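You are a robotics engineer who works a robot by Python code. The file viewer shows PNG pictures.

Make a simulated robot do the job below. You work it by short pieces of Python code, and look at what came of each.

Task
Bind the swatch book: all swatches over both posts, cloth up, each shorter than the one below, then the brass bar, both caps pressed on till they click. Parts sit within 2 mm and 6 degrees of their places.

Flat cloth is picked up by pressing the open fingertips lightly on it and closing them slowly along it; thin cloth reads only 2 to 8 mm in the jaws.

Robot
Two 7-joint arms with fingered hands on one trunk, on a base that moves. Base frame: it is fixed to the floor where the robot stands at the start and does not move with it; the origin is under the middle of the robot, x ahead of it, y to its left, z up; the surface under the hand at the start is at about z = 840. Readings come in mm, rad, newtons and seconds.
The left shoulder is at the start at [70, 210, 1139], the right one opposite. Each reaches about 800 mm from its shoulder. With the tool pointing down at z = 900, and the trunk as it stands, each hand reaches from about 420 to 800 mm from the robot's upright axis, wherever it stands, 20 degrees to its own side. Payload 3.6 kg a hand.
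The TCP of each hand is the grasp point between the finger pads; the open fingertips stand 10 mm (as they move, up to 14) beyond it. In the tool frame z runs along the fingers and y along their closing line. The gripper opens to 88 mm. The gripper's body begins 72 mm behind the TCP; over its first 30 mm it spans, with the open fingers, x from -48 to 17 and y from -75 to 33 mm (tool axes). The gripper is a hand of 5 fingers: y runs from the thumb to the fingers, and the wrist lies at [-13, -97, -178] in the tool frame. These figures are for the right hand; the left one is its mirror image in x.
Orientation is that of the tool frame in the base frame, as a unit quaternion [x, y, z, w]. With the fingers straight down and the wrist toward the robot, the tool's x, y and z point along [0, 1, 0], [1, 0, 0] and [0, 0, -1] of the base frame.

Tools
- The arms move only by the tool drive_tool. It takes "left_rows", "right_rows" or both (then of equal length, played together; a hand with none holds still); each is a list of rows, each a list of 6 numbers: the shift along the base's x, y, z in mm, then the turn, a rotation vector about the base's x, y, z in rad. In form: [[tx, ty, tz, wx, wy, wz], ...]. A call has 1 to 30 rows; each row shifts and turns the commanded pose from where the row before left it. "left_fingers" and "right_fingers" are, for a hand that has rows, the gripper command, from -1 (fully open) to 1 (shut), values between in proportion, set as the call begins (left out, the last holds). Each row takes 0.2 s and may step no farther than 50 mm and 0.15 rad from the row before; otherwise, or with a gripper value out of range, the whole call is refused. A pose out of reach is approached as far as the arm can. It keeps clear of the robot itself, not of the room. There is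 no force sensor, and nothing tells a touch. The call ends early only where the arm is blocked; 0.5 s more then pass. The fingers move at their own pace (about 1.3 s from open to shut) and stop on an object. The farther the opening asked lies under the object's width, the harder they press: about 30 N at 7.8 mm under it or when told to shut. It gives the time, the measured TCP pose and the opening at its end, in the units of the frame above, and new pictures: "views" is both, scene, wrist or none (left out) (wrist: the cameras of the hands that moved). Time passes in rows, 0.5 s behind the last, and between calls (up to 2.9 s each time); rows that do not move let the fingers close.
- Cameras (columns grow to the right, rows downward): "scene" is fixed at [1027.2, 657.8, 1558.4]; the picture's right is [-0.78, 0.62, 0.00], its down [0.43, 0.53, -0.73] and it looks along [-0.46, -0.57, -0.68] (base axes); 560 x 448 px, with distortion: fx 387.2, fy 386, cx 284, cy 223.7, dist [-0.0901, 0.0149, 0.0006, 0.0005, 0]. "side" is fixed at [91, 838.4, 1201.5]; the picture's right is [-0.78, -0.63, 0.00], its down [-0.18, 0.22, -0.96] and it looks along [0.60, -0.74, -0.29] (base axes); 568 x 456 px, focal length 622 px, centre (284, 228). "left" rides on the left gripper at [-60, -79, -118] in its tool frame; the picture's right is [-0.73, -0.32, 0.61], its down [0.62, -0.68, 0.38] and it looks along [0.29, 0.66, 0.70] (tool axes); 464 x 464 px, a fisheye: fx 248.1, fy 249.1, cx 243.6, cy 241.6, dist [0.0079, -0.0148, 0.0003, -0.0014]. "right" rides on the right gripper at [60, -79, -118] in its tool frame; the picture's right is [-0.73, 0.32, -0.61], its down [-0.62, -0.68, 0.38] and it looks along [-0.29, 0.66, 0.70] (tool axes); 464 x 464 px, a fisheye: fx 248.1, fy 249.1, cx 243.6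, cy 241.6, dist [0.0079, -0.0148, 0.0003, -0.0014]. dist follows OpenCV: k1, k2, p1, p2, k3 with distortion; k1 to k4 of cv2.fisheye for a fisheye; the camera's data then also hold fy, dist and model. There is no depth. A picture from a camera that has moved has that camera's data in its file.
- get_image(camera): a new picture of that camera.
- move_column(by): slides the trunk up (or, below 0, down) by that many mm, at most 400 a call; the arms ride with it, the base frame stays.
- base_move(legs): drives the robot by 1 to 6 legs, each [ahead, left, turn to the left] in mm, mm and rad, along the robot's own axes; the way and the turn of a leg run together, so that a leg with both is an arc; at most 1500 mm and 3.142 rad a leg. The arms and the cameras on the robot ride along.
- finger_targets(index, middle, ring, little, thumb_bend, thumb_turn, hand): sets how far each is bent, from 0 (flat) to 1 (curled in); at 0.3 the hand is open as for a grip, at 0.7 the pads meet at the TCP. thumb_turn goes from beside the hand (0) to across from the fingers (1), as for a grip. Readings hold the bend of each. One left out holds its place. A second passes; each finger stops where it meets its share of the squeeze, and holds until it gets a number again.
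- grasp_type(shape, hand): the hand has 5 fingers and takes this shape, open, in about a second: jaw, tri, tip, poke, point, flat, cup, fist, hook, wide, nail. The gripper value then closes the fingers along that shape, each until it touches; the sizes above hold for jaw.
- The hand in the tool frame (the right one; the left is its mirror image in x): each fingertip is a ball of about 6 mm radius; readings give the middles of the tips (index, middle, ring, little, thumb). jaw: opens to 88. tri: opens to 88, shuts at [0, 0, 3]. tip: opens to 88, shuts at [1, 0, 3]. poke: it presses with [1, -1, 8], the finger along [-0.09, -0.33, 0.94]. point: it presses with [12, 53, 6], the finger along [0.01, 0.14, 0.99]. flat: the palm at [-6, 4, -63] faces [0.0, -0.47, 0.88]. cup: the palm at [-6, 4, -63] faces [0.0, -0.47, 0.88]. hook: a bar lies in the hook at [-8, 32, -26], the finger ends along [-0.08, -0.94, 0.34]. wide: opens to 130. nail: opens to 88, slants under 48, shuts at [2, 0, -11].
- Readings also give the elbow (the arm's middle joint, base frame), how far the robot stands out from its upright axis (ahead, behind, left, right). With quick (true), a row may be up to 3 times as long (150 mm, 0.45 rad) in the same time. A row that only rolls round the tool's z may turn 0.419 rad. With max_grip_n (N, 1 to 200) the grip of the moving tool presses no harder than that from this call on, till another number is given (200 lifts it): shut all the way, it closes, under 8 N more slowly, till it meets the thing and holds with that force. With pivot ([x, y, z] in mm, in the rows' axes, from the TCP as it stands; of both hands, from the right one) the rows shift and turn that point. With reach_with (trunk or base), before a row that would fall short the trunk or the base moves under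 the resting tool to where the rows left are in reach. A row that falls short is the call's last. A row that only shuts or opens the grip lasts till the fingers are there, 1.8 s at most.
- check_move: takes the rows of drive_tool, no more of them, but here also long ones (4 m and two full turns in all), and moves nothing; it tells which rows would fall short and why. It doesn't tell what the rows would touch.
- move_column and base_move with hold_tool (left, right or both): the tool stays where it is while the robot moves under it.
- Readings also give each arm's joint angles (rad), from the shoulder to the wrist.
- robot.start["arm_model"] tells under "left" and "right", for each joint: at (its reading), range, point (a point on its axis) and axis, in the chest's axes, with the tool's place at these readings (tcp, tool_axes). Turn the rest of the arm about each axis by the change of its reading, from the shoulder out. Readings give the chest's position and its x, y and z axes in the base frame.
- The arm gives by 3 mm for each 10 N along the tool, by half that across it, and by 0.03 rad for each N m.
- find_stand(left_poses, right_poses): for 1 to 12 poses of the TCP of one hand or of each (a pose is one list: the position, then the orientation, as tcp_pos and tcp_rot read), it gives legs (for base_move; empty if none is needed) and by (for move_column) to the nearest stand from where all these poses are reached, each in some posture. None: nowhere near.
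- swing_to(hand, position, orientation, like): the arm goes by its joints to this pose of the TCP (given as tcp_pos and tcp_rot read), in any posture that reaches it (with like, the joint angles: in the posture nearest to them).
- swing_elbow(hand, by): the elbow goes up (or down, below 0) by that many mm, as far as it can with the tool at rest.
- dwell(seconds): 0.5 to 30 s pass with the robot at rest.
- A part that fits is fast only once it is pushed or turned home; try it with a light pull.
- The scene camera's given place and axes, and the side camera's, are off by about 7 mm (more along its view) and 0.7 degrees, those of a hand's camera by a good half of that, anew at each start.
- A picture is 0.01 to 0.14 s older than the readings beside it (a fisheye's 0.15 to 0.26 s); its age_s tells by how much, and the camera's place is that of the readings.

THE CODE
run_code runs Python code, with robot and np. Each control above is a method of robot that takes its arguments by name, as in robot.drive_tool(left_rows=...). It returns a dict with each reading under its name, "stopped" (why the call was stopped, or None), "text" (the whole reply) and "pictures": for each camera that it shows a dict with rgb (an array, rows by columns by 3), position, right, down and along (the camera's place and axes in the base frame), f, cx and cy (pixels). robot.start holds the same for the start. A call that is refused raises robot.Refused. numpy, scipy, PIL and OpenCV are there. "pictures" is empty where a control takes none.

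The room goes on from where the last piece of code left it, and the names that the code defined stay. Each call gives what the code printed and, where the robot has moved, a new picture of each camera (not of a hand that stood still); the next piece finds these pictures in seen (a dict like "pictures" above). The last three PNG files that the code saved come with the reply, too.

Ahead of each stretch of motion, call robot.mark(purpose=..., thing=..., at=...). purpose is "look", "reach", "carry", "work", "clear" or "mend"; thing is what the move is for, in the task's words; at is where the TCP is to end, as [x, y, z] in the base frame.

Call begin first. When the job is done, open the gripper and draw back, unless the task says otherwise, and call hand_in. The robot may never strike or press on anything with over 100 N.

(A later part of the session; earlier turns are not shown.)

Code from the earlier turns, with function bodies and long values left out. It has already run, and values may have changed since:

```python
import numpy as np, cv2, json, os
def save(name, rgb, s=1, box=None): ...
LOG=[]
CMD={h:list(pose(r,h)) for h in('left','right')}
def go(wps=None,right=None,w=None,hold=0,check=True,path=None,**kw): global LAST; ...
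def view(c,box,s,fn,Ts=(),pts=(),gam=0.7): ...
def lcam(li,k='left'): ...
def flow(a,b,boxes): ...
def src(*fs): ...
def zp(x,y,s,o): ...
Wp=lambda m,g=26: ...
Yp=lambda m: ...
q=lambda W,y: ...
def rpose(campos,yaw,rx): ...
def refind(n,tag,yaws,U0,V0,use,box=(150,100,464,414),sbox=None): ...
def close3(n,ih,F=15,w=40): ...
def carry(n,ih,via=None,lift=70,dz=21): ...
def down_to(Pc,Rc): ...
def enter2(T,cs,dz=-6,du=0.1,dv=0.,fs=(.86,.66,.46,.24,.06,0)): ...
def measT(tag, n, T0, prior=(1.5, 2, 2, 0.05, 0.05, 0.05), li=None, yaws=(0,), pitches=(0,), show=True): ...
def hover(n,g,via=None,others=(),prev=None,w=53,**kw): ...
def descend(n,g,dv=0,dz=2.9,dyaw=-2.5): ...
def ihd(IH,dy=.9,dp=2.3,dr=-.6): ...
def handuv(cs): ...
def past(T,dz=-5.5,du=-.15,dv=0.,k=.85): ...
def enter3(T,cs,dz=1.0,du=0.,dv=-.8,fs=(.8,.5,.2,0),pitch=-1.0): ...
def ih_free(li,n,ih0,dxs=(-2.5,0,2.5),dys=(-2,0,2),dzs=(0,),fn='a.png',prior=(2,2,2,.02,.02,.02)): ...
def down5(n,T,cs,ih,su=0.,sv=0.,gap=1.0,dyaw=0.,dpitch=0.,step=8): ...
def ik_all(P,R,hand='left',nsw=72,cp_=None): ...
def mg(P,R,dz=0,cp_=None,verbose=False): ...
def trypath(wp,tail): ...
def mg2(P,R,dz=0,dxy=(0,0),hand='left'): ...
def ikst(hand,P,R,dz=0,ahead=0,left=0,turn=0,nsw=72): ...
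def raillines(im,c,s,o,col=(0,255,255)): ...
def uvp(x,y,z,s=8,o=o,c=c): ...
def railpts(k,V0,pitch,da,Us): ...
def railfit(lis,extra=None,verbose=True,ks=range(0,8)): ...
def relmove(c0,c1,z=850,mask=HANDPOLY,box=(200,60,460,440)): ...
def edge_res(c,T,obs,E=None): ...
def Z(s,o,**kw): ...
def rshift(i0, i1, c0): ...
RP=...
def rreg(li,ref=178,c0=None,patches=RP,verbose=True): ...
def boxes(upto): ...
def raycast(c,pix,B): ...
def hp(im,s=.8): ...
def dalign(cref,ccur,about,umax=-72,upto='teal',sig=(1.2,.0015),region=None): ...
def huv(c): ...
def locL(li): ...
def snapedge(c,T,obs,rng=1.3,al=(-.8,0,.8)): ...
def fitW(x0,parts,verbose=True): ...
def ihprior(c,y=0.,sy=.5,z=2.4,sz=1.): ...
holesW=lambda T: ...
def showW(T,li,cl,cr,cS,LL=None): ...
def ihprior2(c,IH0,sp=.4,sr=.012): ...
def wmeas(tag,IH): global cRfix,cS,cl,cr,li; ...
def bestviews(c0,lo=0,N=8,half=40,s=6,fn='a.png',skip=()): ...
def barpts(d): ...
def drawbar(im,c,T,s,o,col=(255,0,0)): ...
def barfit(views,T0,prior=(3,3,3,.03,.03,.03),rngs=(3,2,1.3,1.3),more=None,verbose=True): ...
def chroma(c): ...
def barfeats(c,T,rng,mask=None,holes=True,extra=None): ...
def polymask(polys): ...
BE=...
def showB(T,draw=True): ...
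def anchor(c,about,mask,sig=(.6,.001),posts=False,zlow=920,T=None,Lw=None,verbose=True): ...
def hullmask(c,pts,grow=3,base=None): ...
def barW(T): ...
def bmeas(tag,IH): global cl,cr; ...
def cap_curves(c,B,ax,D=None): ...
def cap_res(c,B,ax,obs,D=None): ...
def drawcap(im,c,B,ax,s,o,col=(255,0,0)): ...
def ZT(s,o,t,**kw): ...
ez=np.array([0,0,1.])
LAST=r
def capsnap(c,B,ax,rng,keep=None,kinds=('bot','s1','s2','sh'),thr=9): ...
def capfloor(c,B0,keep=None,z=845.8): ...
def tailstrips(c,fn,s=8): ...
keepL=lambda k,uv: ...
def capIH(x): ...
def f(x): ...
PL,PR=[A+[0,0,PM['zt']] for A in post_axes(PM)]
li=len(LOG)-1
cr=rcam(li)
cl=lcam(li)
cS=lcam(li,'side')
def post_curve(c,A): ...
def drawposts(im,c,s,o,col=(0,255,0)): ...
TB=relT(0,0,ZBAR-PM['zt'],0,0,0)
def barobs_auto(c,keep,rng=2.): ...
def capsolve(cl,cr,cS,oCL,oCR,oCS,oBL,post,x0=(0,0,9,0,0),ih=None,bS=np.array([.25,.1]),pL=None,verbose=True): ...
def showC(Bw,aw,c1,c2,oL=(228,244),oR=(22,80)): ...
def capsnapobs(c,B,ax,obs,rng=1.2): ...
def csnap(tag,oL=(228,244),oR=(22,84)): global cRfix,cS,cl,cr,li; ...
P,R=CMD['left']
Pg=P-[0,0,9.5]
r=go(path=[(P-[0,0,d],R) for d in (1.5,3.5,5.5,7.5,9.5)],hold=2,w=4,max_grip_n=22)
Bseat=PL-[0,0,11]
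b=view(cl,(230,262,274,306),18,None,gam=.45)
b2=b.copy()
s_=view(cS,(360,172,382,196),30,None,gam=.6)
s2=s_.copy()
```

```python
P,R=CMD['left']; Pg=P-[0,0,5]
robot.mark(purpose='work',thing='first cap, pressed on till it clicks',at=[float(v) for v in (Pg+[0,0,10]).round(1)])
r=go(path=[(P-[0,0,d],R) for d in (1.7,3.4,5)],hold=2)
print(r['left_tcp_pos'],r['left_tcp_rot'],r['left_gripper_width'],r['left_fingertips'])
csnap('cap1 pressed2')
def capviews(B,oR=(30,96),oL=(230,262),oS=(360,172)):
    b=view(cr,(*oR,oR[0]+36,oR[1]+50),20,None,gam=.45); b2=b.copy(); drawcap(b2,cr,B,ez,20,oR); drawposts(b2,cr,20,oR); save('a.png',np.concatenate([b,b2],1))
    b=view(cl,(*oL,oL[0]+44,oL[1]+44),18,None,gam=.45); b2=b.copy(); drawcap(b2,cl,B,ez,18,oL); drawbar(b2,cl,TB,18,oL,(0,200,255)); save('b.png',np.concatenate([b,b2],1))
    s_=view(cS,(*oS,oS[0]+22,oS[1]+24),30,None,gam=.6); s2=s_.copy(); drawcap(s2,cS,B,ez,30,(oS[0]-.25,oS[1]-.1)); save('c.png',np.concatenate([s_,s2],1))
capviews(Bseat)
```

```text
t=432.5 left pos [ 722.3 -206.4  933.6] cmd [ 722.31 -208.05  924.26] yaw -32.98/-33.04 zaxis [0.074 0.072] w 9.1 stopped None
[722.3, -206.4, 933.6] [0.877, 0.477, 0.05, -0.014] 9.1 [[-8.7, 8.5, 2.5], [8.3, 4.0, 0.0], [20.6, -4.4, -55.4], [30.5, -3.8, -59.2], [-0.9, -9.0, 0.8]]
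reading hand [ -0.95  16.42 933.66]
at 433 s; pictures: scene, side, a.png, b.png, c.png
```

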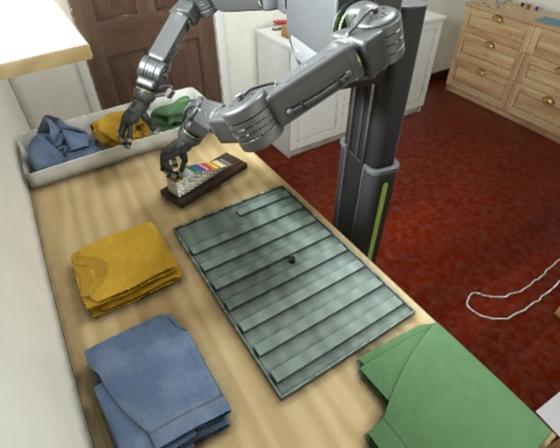

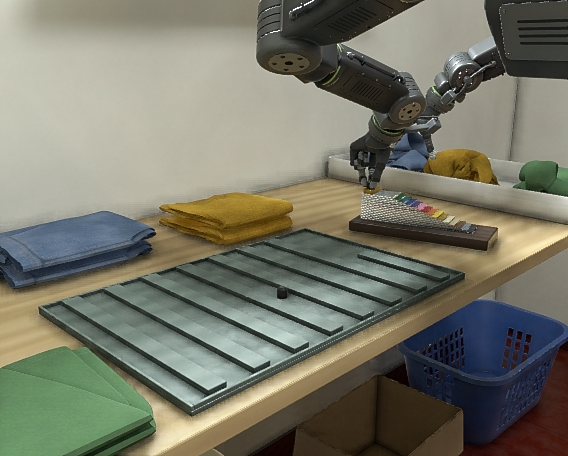

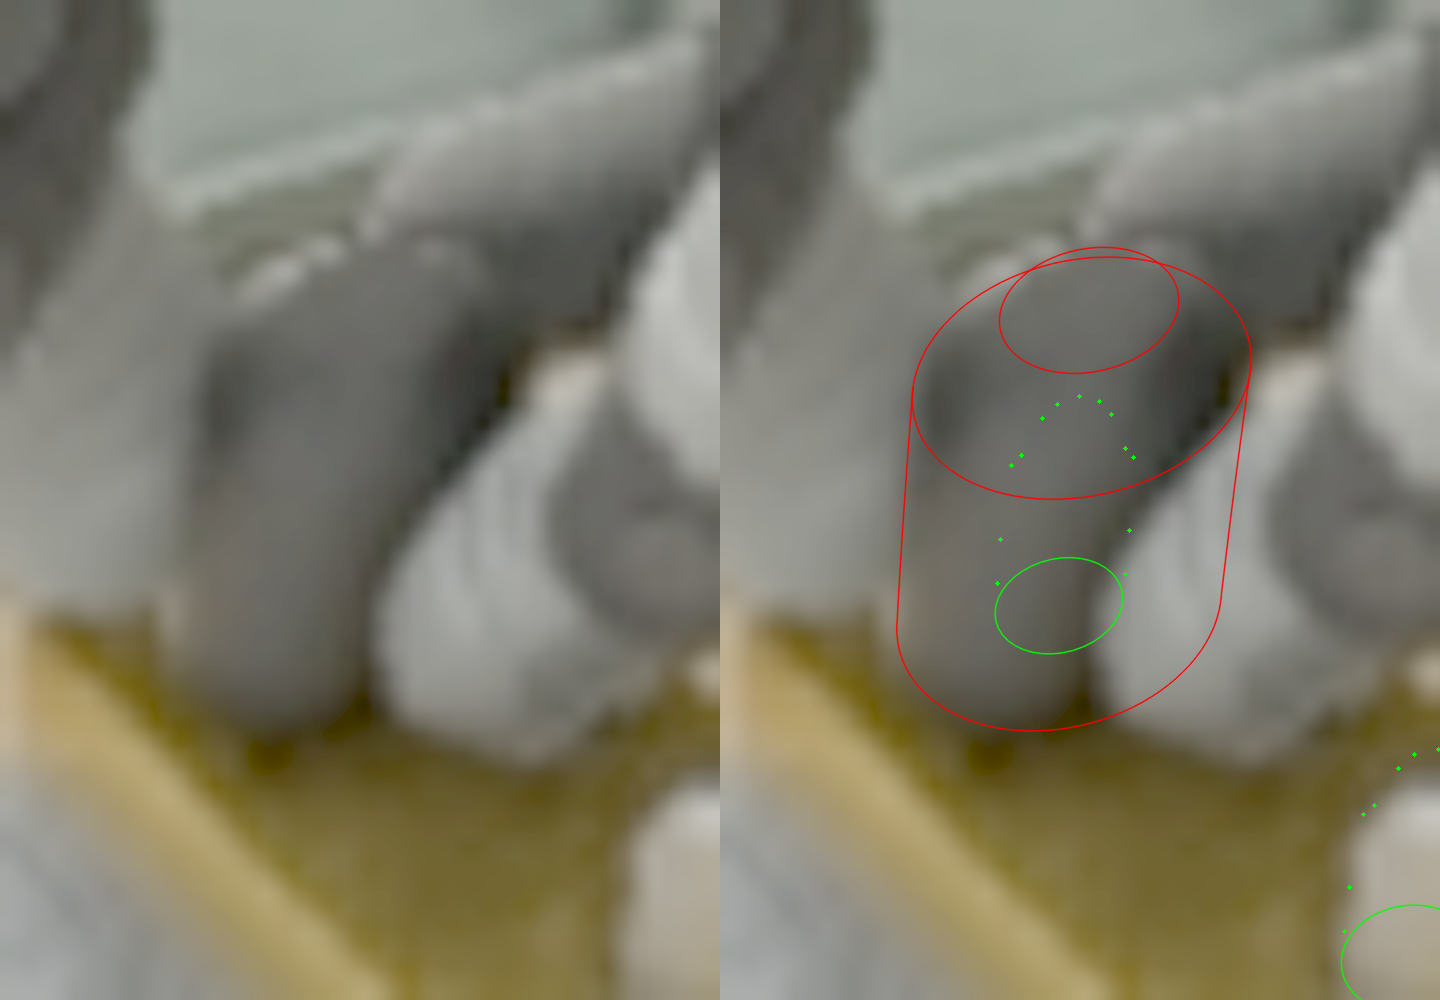

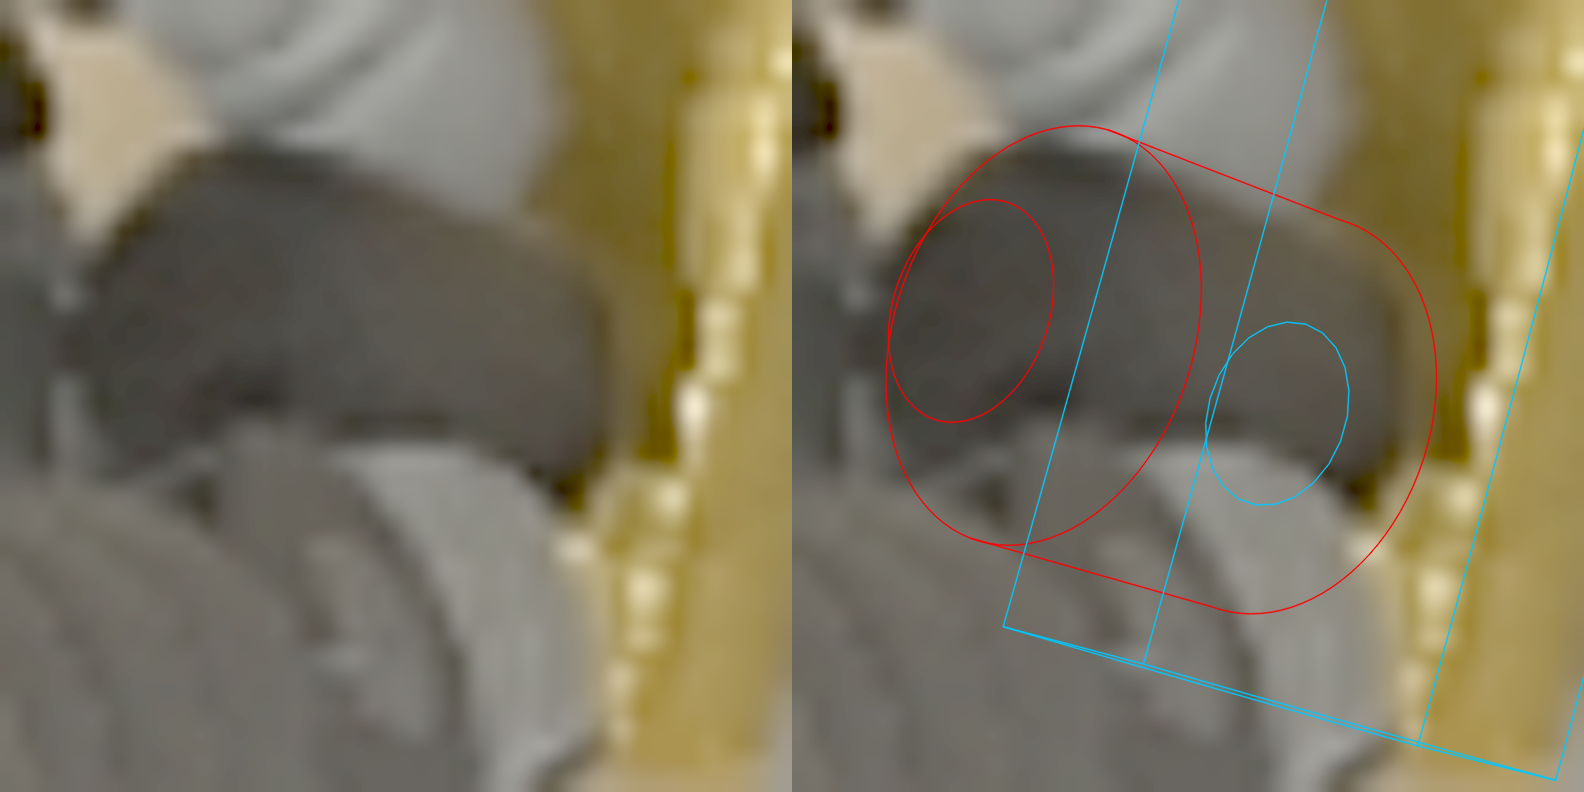

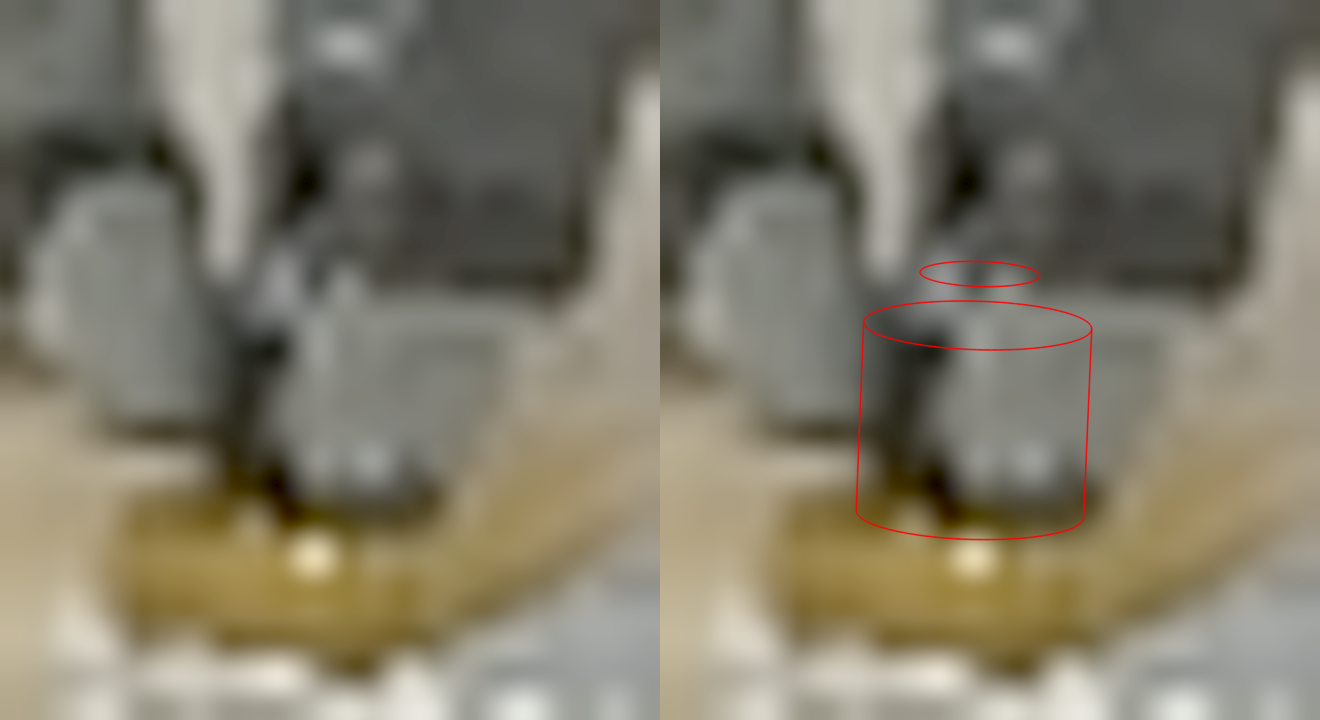

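```python
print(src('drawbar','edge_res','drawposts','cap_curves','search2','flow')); print(BE, RP, TB)
oR=(22,92)
b=view(cr,(*oR,oR[0]+66,oR[1]+78),13,None,gam=.6); b2=b.copy(); drawposts(b2,cr,13,oR); drawbar(b2,cr,TB,13,oR,(0,200,255)); drawcap(b2,cr,Bseat,ez,13,oR); save('a.png',np.concatenate([b,b2],1))
oL=(232,228)
b=view(cl,(*oL,oL[0]+66,oL[1]+84),12,None,gam=.6); b2=b.copy(); drawposts(b2,cl,12,oL); drawbar(b2,cl,TB,12,oL,(0,200,255)); drawcap(b2,cl,Bseat,ez,12,oL); save('b.png',np.concatenate([b,b2],1))
```

```text
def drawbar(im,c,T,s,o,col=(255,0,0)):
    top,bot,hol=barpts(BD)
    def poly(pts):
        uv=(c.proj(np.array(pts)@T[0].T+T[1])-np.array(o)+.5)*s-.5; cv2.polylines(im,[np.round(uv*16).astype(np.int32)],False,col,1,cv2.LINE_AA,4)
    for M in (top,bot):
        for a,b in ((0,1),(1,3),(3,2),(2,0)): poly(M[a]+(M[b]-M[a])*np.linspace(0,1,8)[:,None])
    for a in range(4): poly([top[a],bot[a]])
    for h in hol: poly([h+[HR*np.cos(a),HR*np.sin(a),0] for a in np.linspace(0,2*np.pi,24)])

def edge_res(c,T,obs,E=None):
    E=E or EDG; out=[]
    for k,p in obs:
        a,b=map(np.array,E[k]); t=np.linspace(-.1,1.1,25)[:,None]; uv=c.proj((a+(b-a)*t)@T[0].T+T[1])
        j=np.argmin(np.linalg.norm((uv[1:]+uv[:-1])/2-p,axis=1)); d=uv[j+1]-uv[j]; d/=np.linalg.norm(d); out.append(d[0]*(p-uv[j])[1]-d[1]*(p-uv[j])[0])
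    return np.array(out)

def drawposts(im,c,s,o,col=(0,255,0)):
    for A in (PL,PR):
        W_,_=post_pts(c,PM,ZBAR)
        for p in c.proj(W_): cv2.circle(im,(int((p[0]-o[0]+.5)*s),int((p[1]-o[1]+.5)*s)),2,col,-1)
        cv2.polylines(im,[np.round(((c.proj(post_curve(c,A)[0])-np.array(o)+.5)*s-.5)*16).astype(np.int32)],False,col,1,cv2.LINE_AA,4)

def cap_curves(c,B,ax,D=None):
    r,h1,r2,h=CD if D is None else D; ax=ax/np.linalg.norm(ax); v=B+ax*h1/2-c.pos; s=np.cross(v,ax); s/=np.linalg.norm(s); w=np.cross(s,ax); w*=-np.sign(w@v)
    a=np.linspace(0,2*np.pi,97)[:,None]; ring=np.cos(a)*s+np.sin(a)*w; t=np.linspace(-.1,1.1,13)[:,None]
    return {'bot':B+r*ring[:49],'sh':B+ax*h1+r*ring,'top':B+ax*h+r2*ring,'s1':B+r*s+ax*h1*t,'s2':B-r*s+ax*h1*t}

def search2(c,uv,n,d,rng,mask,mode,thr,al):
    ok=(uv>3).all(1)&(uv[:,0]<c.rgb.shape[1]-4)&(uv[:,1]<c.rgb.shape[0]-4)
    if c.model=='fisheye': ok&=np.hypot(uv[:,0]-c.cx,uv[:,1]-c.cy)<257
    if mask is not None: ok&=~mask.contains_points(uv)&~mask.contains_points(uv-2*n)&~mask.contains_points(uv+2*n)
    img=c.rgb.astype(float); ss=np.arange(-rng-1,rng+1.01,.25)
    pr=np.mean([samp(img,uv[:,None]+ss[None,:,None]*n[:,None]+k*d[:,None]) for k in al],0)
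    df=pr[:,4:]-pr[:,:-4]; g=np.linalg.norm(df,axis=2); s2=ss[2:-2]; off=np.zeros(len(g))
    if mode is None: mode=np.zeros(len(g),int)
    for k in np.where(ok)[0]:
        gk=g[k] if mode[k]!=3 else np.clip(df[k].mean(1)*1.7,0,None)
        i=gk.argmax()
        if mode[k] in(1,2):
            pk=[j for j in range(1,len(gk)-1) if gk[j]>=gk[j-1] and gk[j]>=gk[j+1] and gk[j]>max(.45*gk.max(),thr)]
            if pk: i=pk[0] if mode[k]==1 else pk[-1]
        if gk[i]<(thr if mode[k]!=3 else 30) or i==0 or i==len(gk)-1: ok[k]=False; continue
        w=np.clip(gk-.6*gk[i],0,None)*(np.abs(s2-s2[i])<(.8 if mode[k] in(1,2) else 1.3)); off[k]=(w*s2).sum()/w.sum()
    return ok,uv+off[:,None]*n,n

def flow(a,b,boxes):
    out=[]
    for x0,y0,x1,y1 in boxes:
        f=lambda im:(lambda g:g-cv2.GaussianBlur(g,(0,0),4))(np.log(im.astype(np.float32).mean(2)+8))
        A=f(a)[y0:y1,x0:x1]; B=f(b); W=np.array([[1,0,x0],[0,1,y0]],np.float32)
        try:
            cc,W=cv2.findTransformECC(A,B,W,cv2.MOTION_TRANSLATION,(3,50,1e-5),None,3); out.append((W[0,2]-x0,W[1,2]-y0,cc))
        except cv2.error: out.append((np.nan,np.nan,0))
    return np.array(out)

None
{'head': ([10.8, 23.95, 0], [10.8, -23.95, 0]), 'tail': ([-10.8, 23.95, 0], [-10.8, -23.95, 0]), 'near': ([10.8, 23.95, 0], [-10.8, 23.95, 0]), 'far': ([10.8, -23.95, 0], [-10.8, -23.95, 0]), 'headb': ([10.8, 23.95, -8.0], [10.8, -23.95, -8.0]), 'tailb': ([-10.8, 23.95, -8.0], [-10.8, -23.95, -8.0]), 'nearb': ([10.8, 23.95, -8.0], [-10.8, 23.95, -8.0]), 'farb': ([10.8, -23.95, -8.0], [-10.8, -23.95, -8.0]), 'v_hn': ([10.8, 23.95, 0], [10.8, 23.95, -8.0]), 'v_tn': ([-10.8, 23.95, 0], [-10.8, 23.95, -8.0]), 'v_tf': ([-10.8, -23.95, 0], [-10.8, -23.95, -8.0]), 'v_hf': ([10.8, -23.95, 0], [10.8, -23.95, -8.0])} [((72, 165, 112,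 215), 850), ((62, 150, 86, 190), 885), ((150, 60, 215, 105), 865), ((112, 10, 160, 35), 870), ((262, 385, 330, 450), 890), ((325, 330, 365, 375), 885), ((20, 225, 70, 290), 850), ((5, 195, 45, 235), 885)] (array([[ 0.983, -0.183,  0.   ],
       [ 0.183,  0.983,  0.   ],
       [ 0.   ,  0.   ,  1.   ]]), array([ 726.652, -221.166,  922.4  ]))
at 433 s; pictures: a.png, b.png
```

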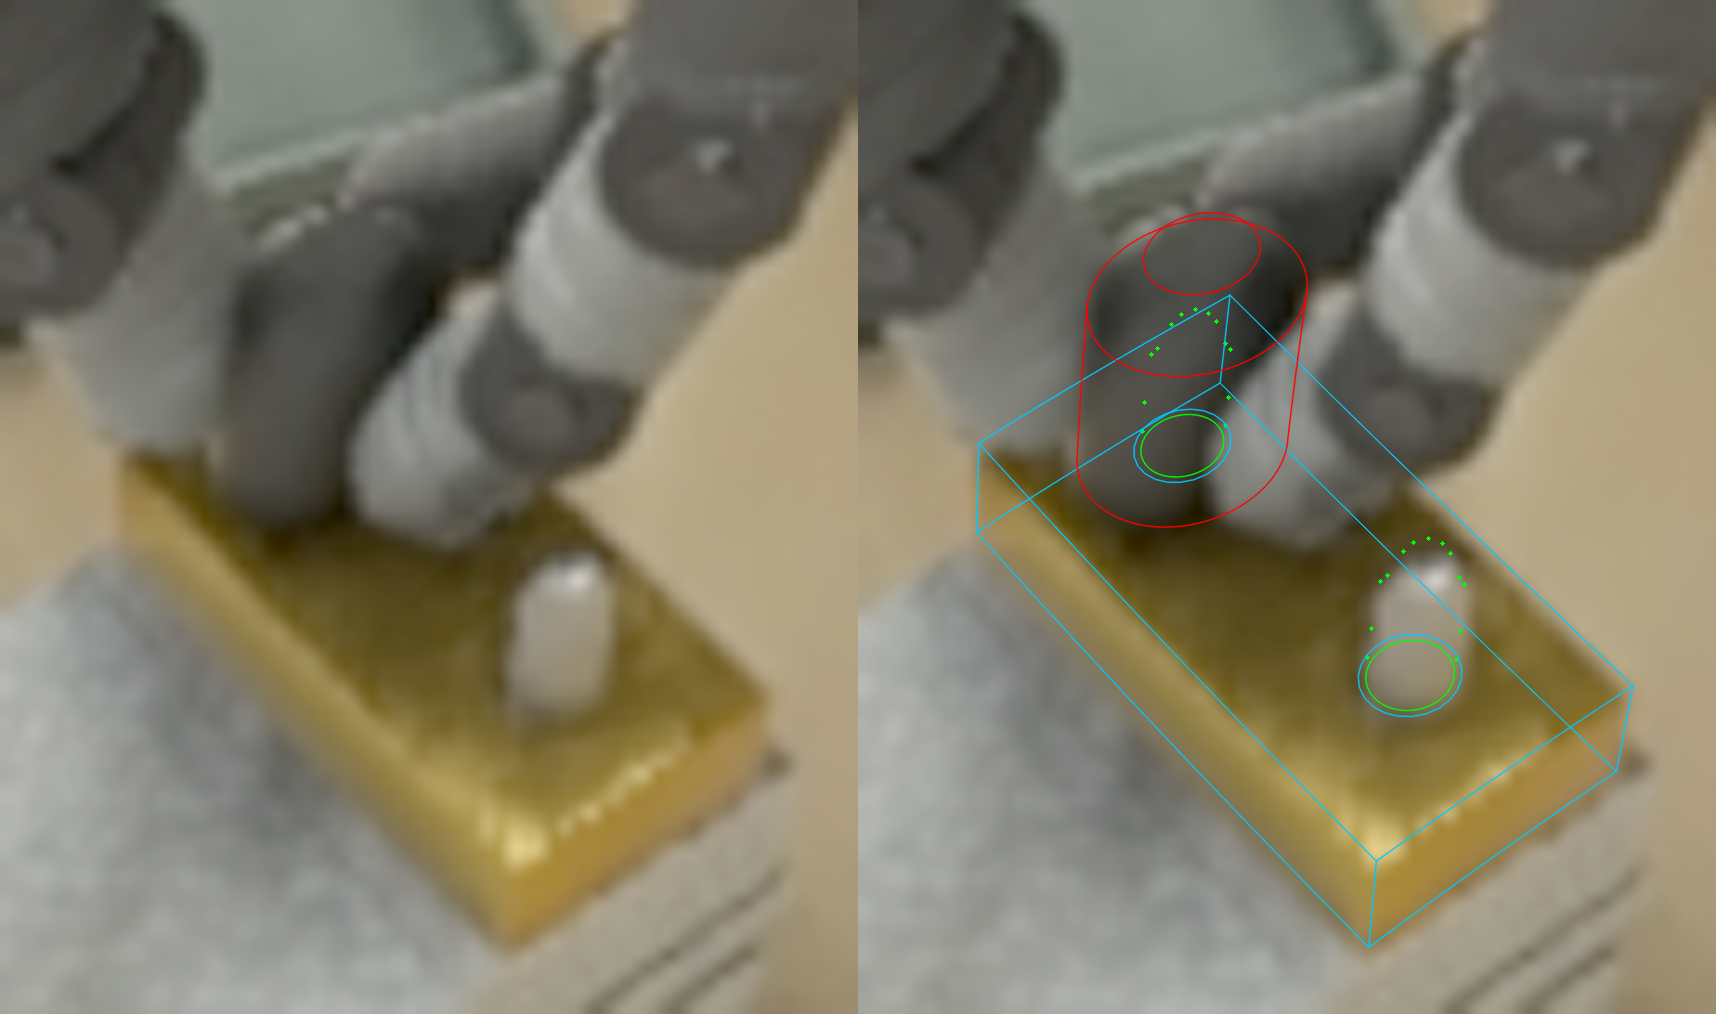

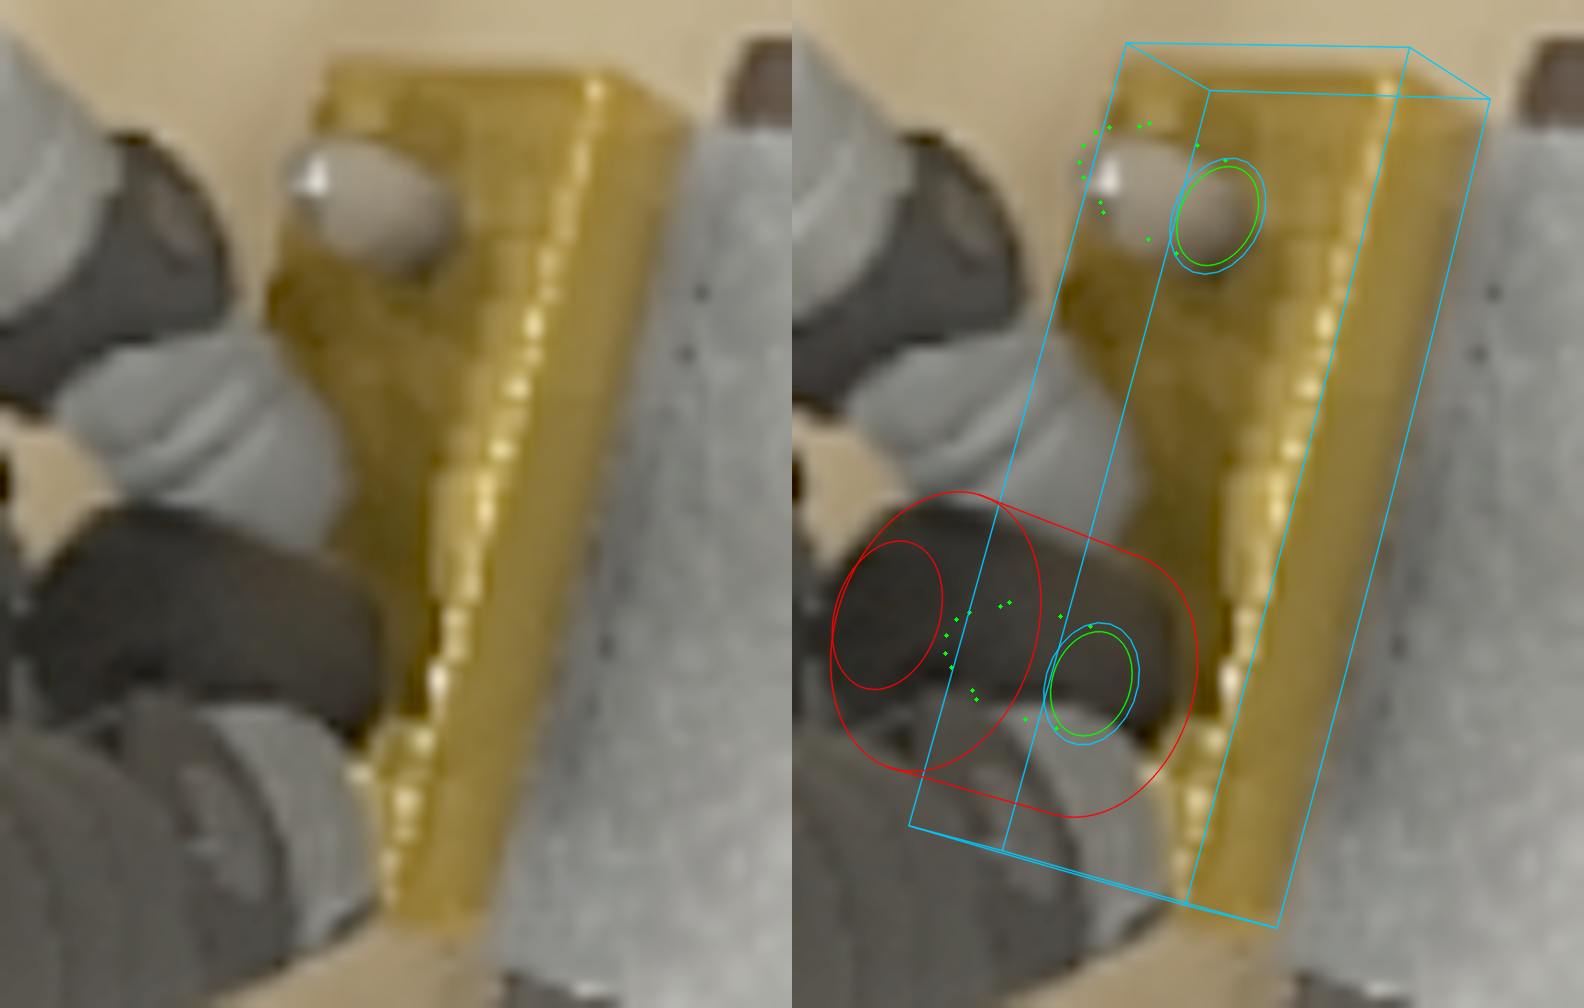

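```python
P,R=CMD['left']; Pg=np.array([722.7,-206.8,937.5])
robot.mark(purpose='work',thing='first cap, light pull to check the click',at=[float(v) for v in Pg])
r=go(path=[(P+(Pg-P)*f,R) for f in (.3,.6,.8,.92,1)],hold=2)
print(r['left_tcp_pos'],r['left_tcp_rot'],r['left_gripper_width'],r['left_fingertips'])
csnap('cap1 pull')
def bigviews(B,oR=(22,92),oL=(232,228)):
    b=view(cr,(*oR,oR[0]+66,oR[1]+78),13,None,gam=.6); b2=b.copy(); drawposts(b2,cr,13,oR); drawbar(b2,cr,TB,13,oR,(0,200,255)); [drawcap(b2,cr,B_,ez,13,oR) for B_ in B]; save('a.png',np.concatenate([b,b2],1))
    b=view(cl,(*oL,oL[0]+66,oL[1]+84),12,None,gam=.6); b2=b.copy(); drawposts(b2,cl,12,oL); drawbar(b2,cl,TB,12,oL,(0,200,255)); [drawcap(b2,cl,B_,ez,12,oL) for B_ in B]; save('b.png',np.concatenate([b,b2],1))
bigviews([Bseat])
s1=view(lcam(li-1,'side'),(340,165,430,245),9,None,gam=.8); s2=view(cS,(340,165,430,245),9,None,gam=.8); save('c.png',np.concatenate([s1,s2],1))
print(flow(LOG[li-1][2]['side']['rgb'],LOG[li][2]['side']['rgb'],[(362,196,395,222),(345,215,380,236),(470,222,500,250),(400,195,440,222)]).round(2))
```

```text
t=434.7 left pos [ 723.4 -205.   939.5] cmd [ 722.7 -206.8  937.5] yaw -32.97/-33.04 zaxis [0.07  0.077] w 4.6 stopped None
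[723.4, -205.0, 939.5] [0.877, 0.477, 0.049, -0.017] 4.6 [[-8.0, 8.5, 3.1], [7.9, 4.7, 1.3], [20.8, -4.2, -52.1], [29.4, -5.7, -56.0], [-1.2, -7.4, 2.3]]
reading hand [ -1.91  16.07 938.73]
[[ 0.7  -0.11  0.85]
 [ 0.04 -0.02  0.99]
 [ 0.11 -0.11  0.97]
 [ 0.29 -0.11  0.93]]
at 435 s; pictures: scene, left, side, a.png, b.png, c.png
```

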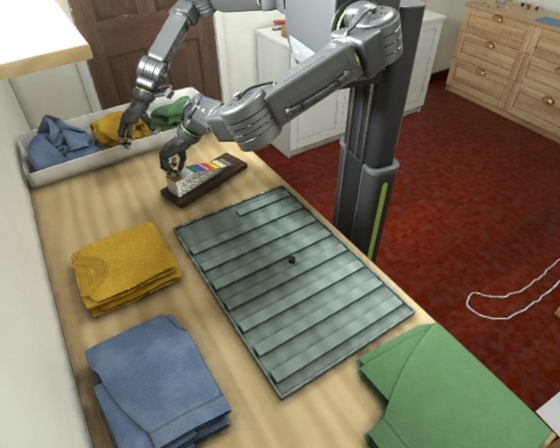

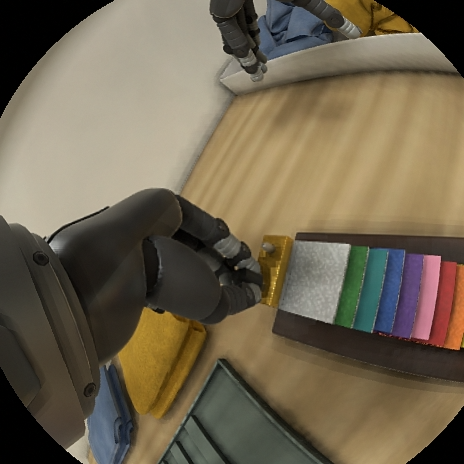

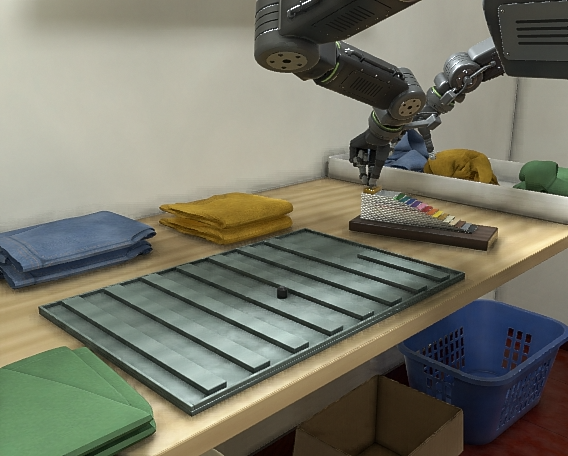

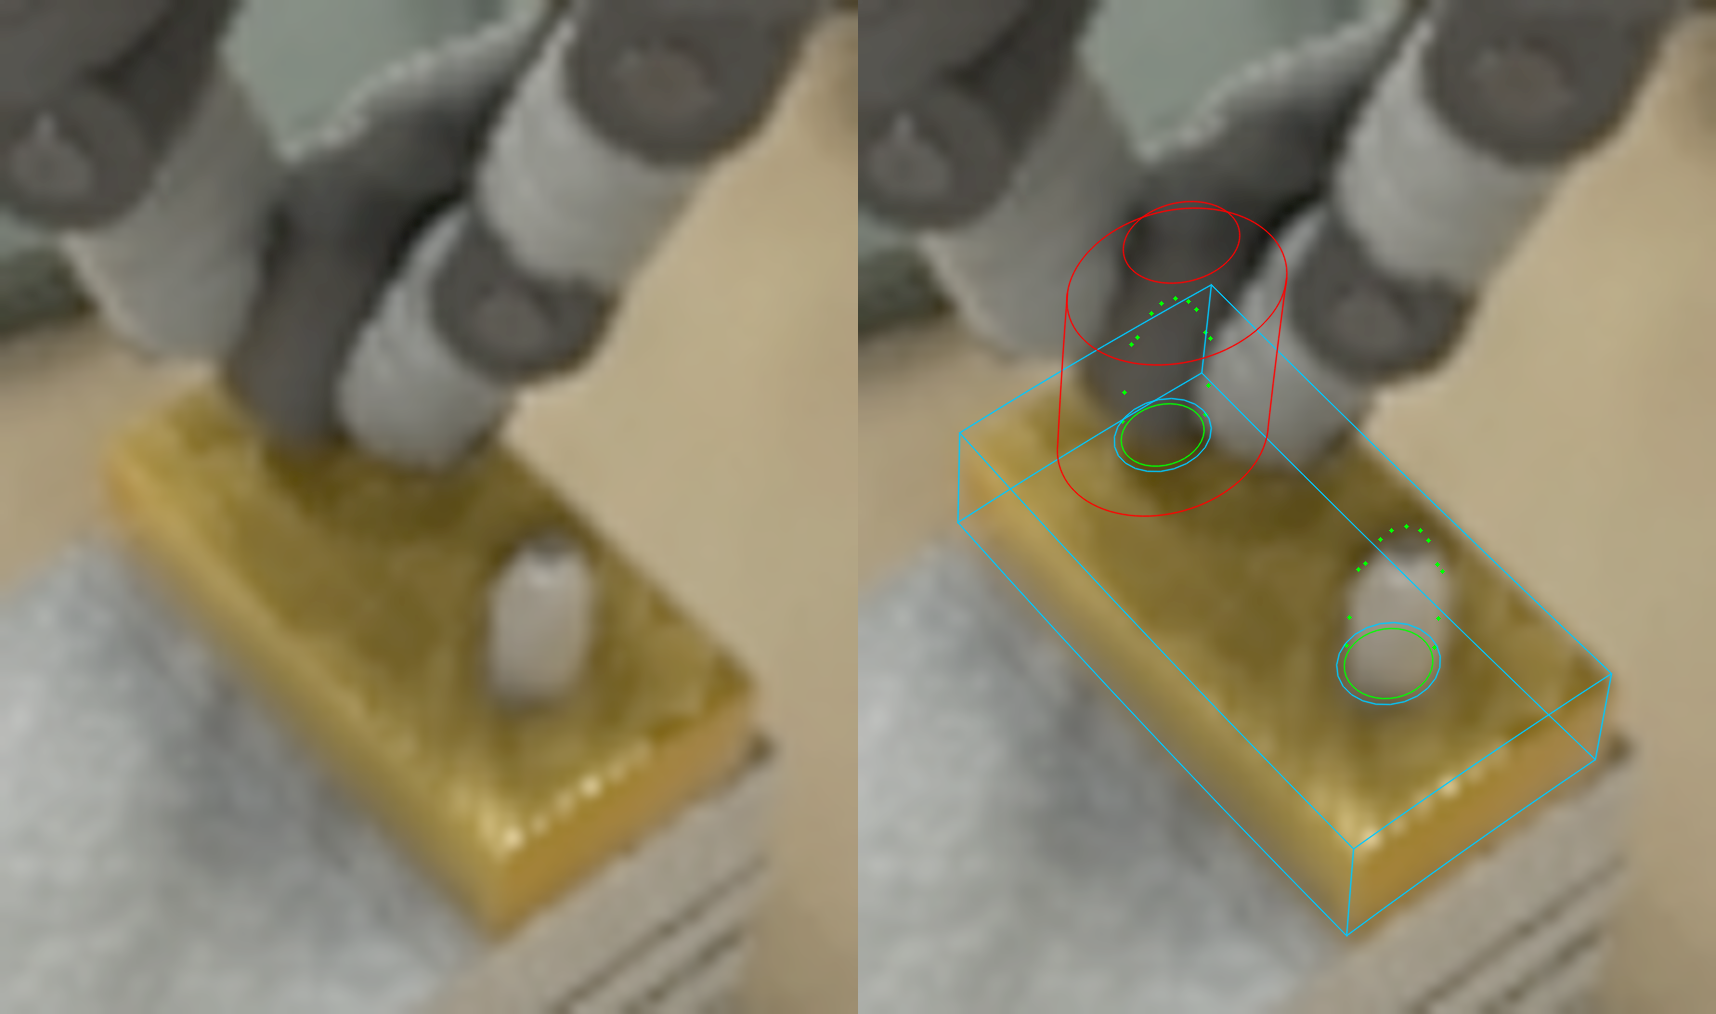

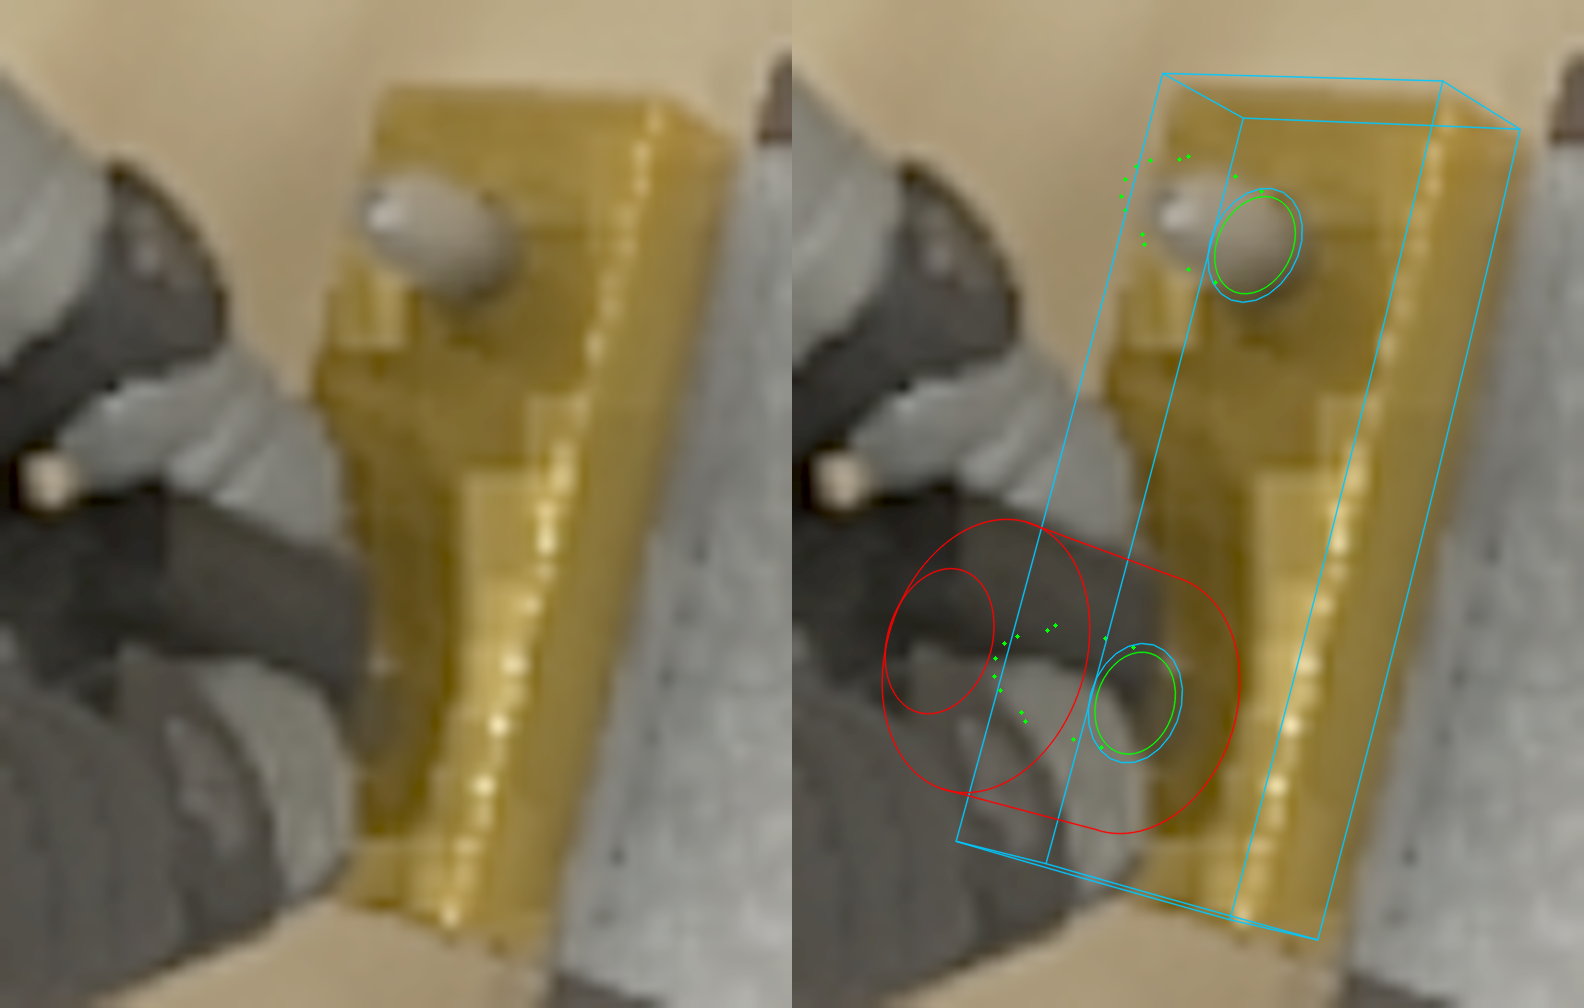

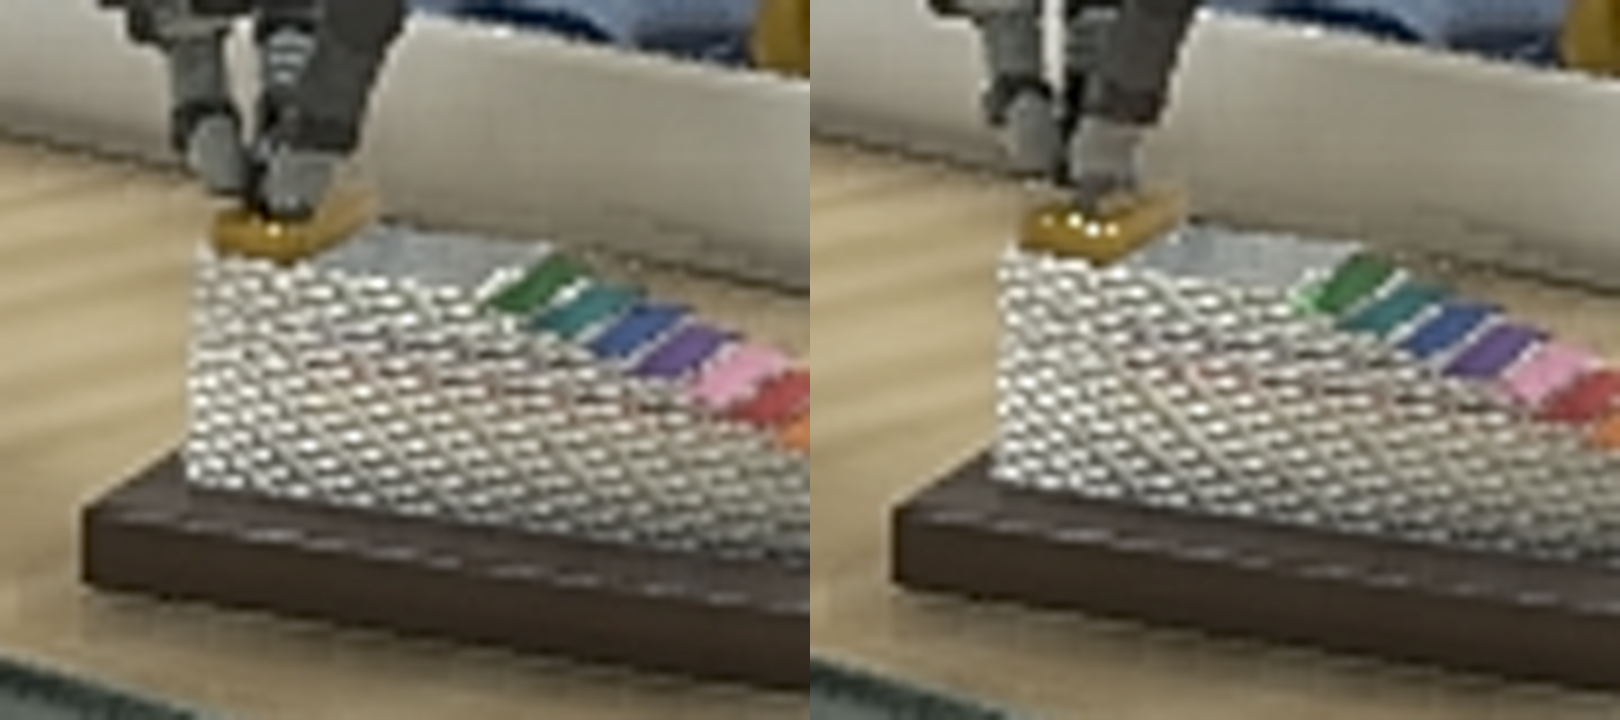

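```python
print(LAST['text'])
oL=(228,252); oR=(30,92)
Bn=PL+[0,0,-4]
a=view(cl,(*oL,oL[0]+50,oL[1]+56),16,None,gam=.4); b=view(cr,(*oR,oR[0]+44,oR[1]+56),16,None,gam=.4); save('a.png',np.concatenate([a,b],1))
drawcap(a,cl,Bn,ez,16,oL); drawcap(b,cr,Bn,ez,16,oR); save('b.png',np.concatenate([a,b],1))
s_=view(cS,(360,168,382,196),30,None,gam=.6); s2=s_.copy(); drawcap(s2,cS,Bn,ez,30,(360-.25,168-.1)); save('c.png',np.concatenate([s_,s2],1))
```

```text
t: 434.7
left_tcp_pos: [723.4, -205.0, 939.5]
left_tcp_rot: [0.877, 0.477, 0.049, -0.017]
left_gripper_width: 4.6
left_shape: tri
left_bend: [0.66, 0.71, 0.99, 1.0, 0.68, 1.0]
left_fingertips: [[-8.0, 8.5, 3.1], [7.9, 4.7, 1.3], [20.8, -4.2, -52.1], [29.4, -5.7, -56.0], [-1.2, -7.4, 2.3]]
left_joint angles: [1.255, 0.253, -1.857, 1.674, 0.497, -1.197, 1.445]
left_elbow: [668.8, 118.9, 1215.8]
right_tcp_pos: [739.1, -396.6, 965.4]
right_tcp_rot: [0.634, 0.773, 0.001, -0.001]
right_gripper_width: 87.6
right_shape: jaw
right_bend: [0.3, 0.3, 0.3, 0.3, 0.3, 0.97]
right_fingertips: [[4.8, 48.6, 2.2], [-8.6, 50.4, 3.8], [-23.4, 50.1, 0.4], [-36.0, 48.1, -15.9], [0.1, -50.2, 0.9]]
right_joint angles: [1.482, 0.88, -2.016, 1.628, -2.08, 0.473, -2.524]
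right_elbow: [406.9, -523.9, 1287.2]
left joints allow a turn about the tool's z of: [0.873, -1.396]
trunk travel left (down, up): [-855.0, 85.0]
robot x, y, heading: [256.6, -29.9, -0.281]
stands out: [634.0, 267.0, 322.0, 506.0]
chest position: [260.7, -34.8, 1320.3]
chest axes: [[0.9604, -0.2786, -0.0031], [0.2786, 0.9604, 0.0009], [0.0028, -0.0017, 1.0]]
at 435 s; pictures: a.png, b.png, c.png
```

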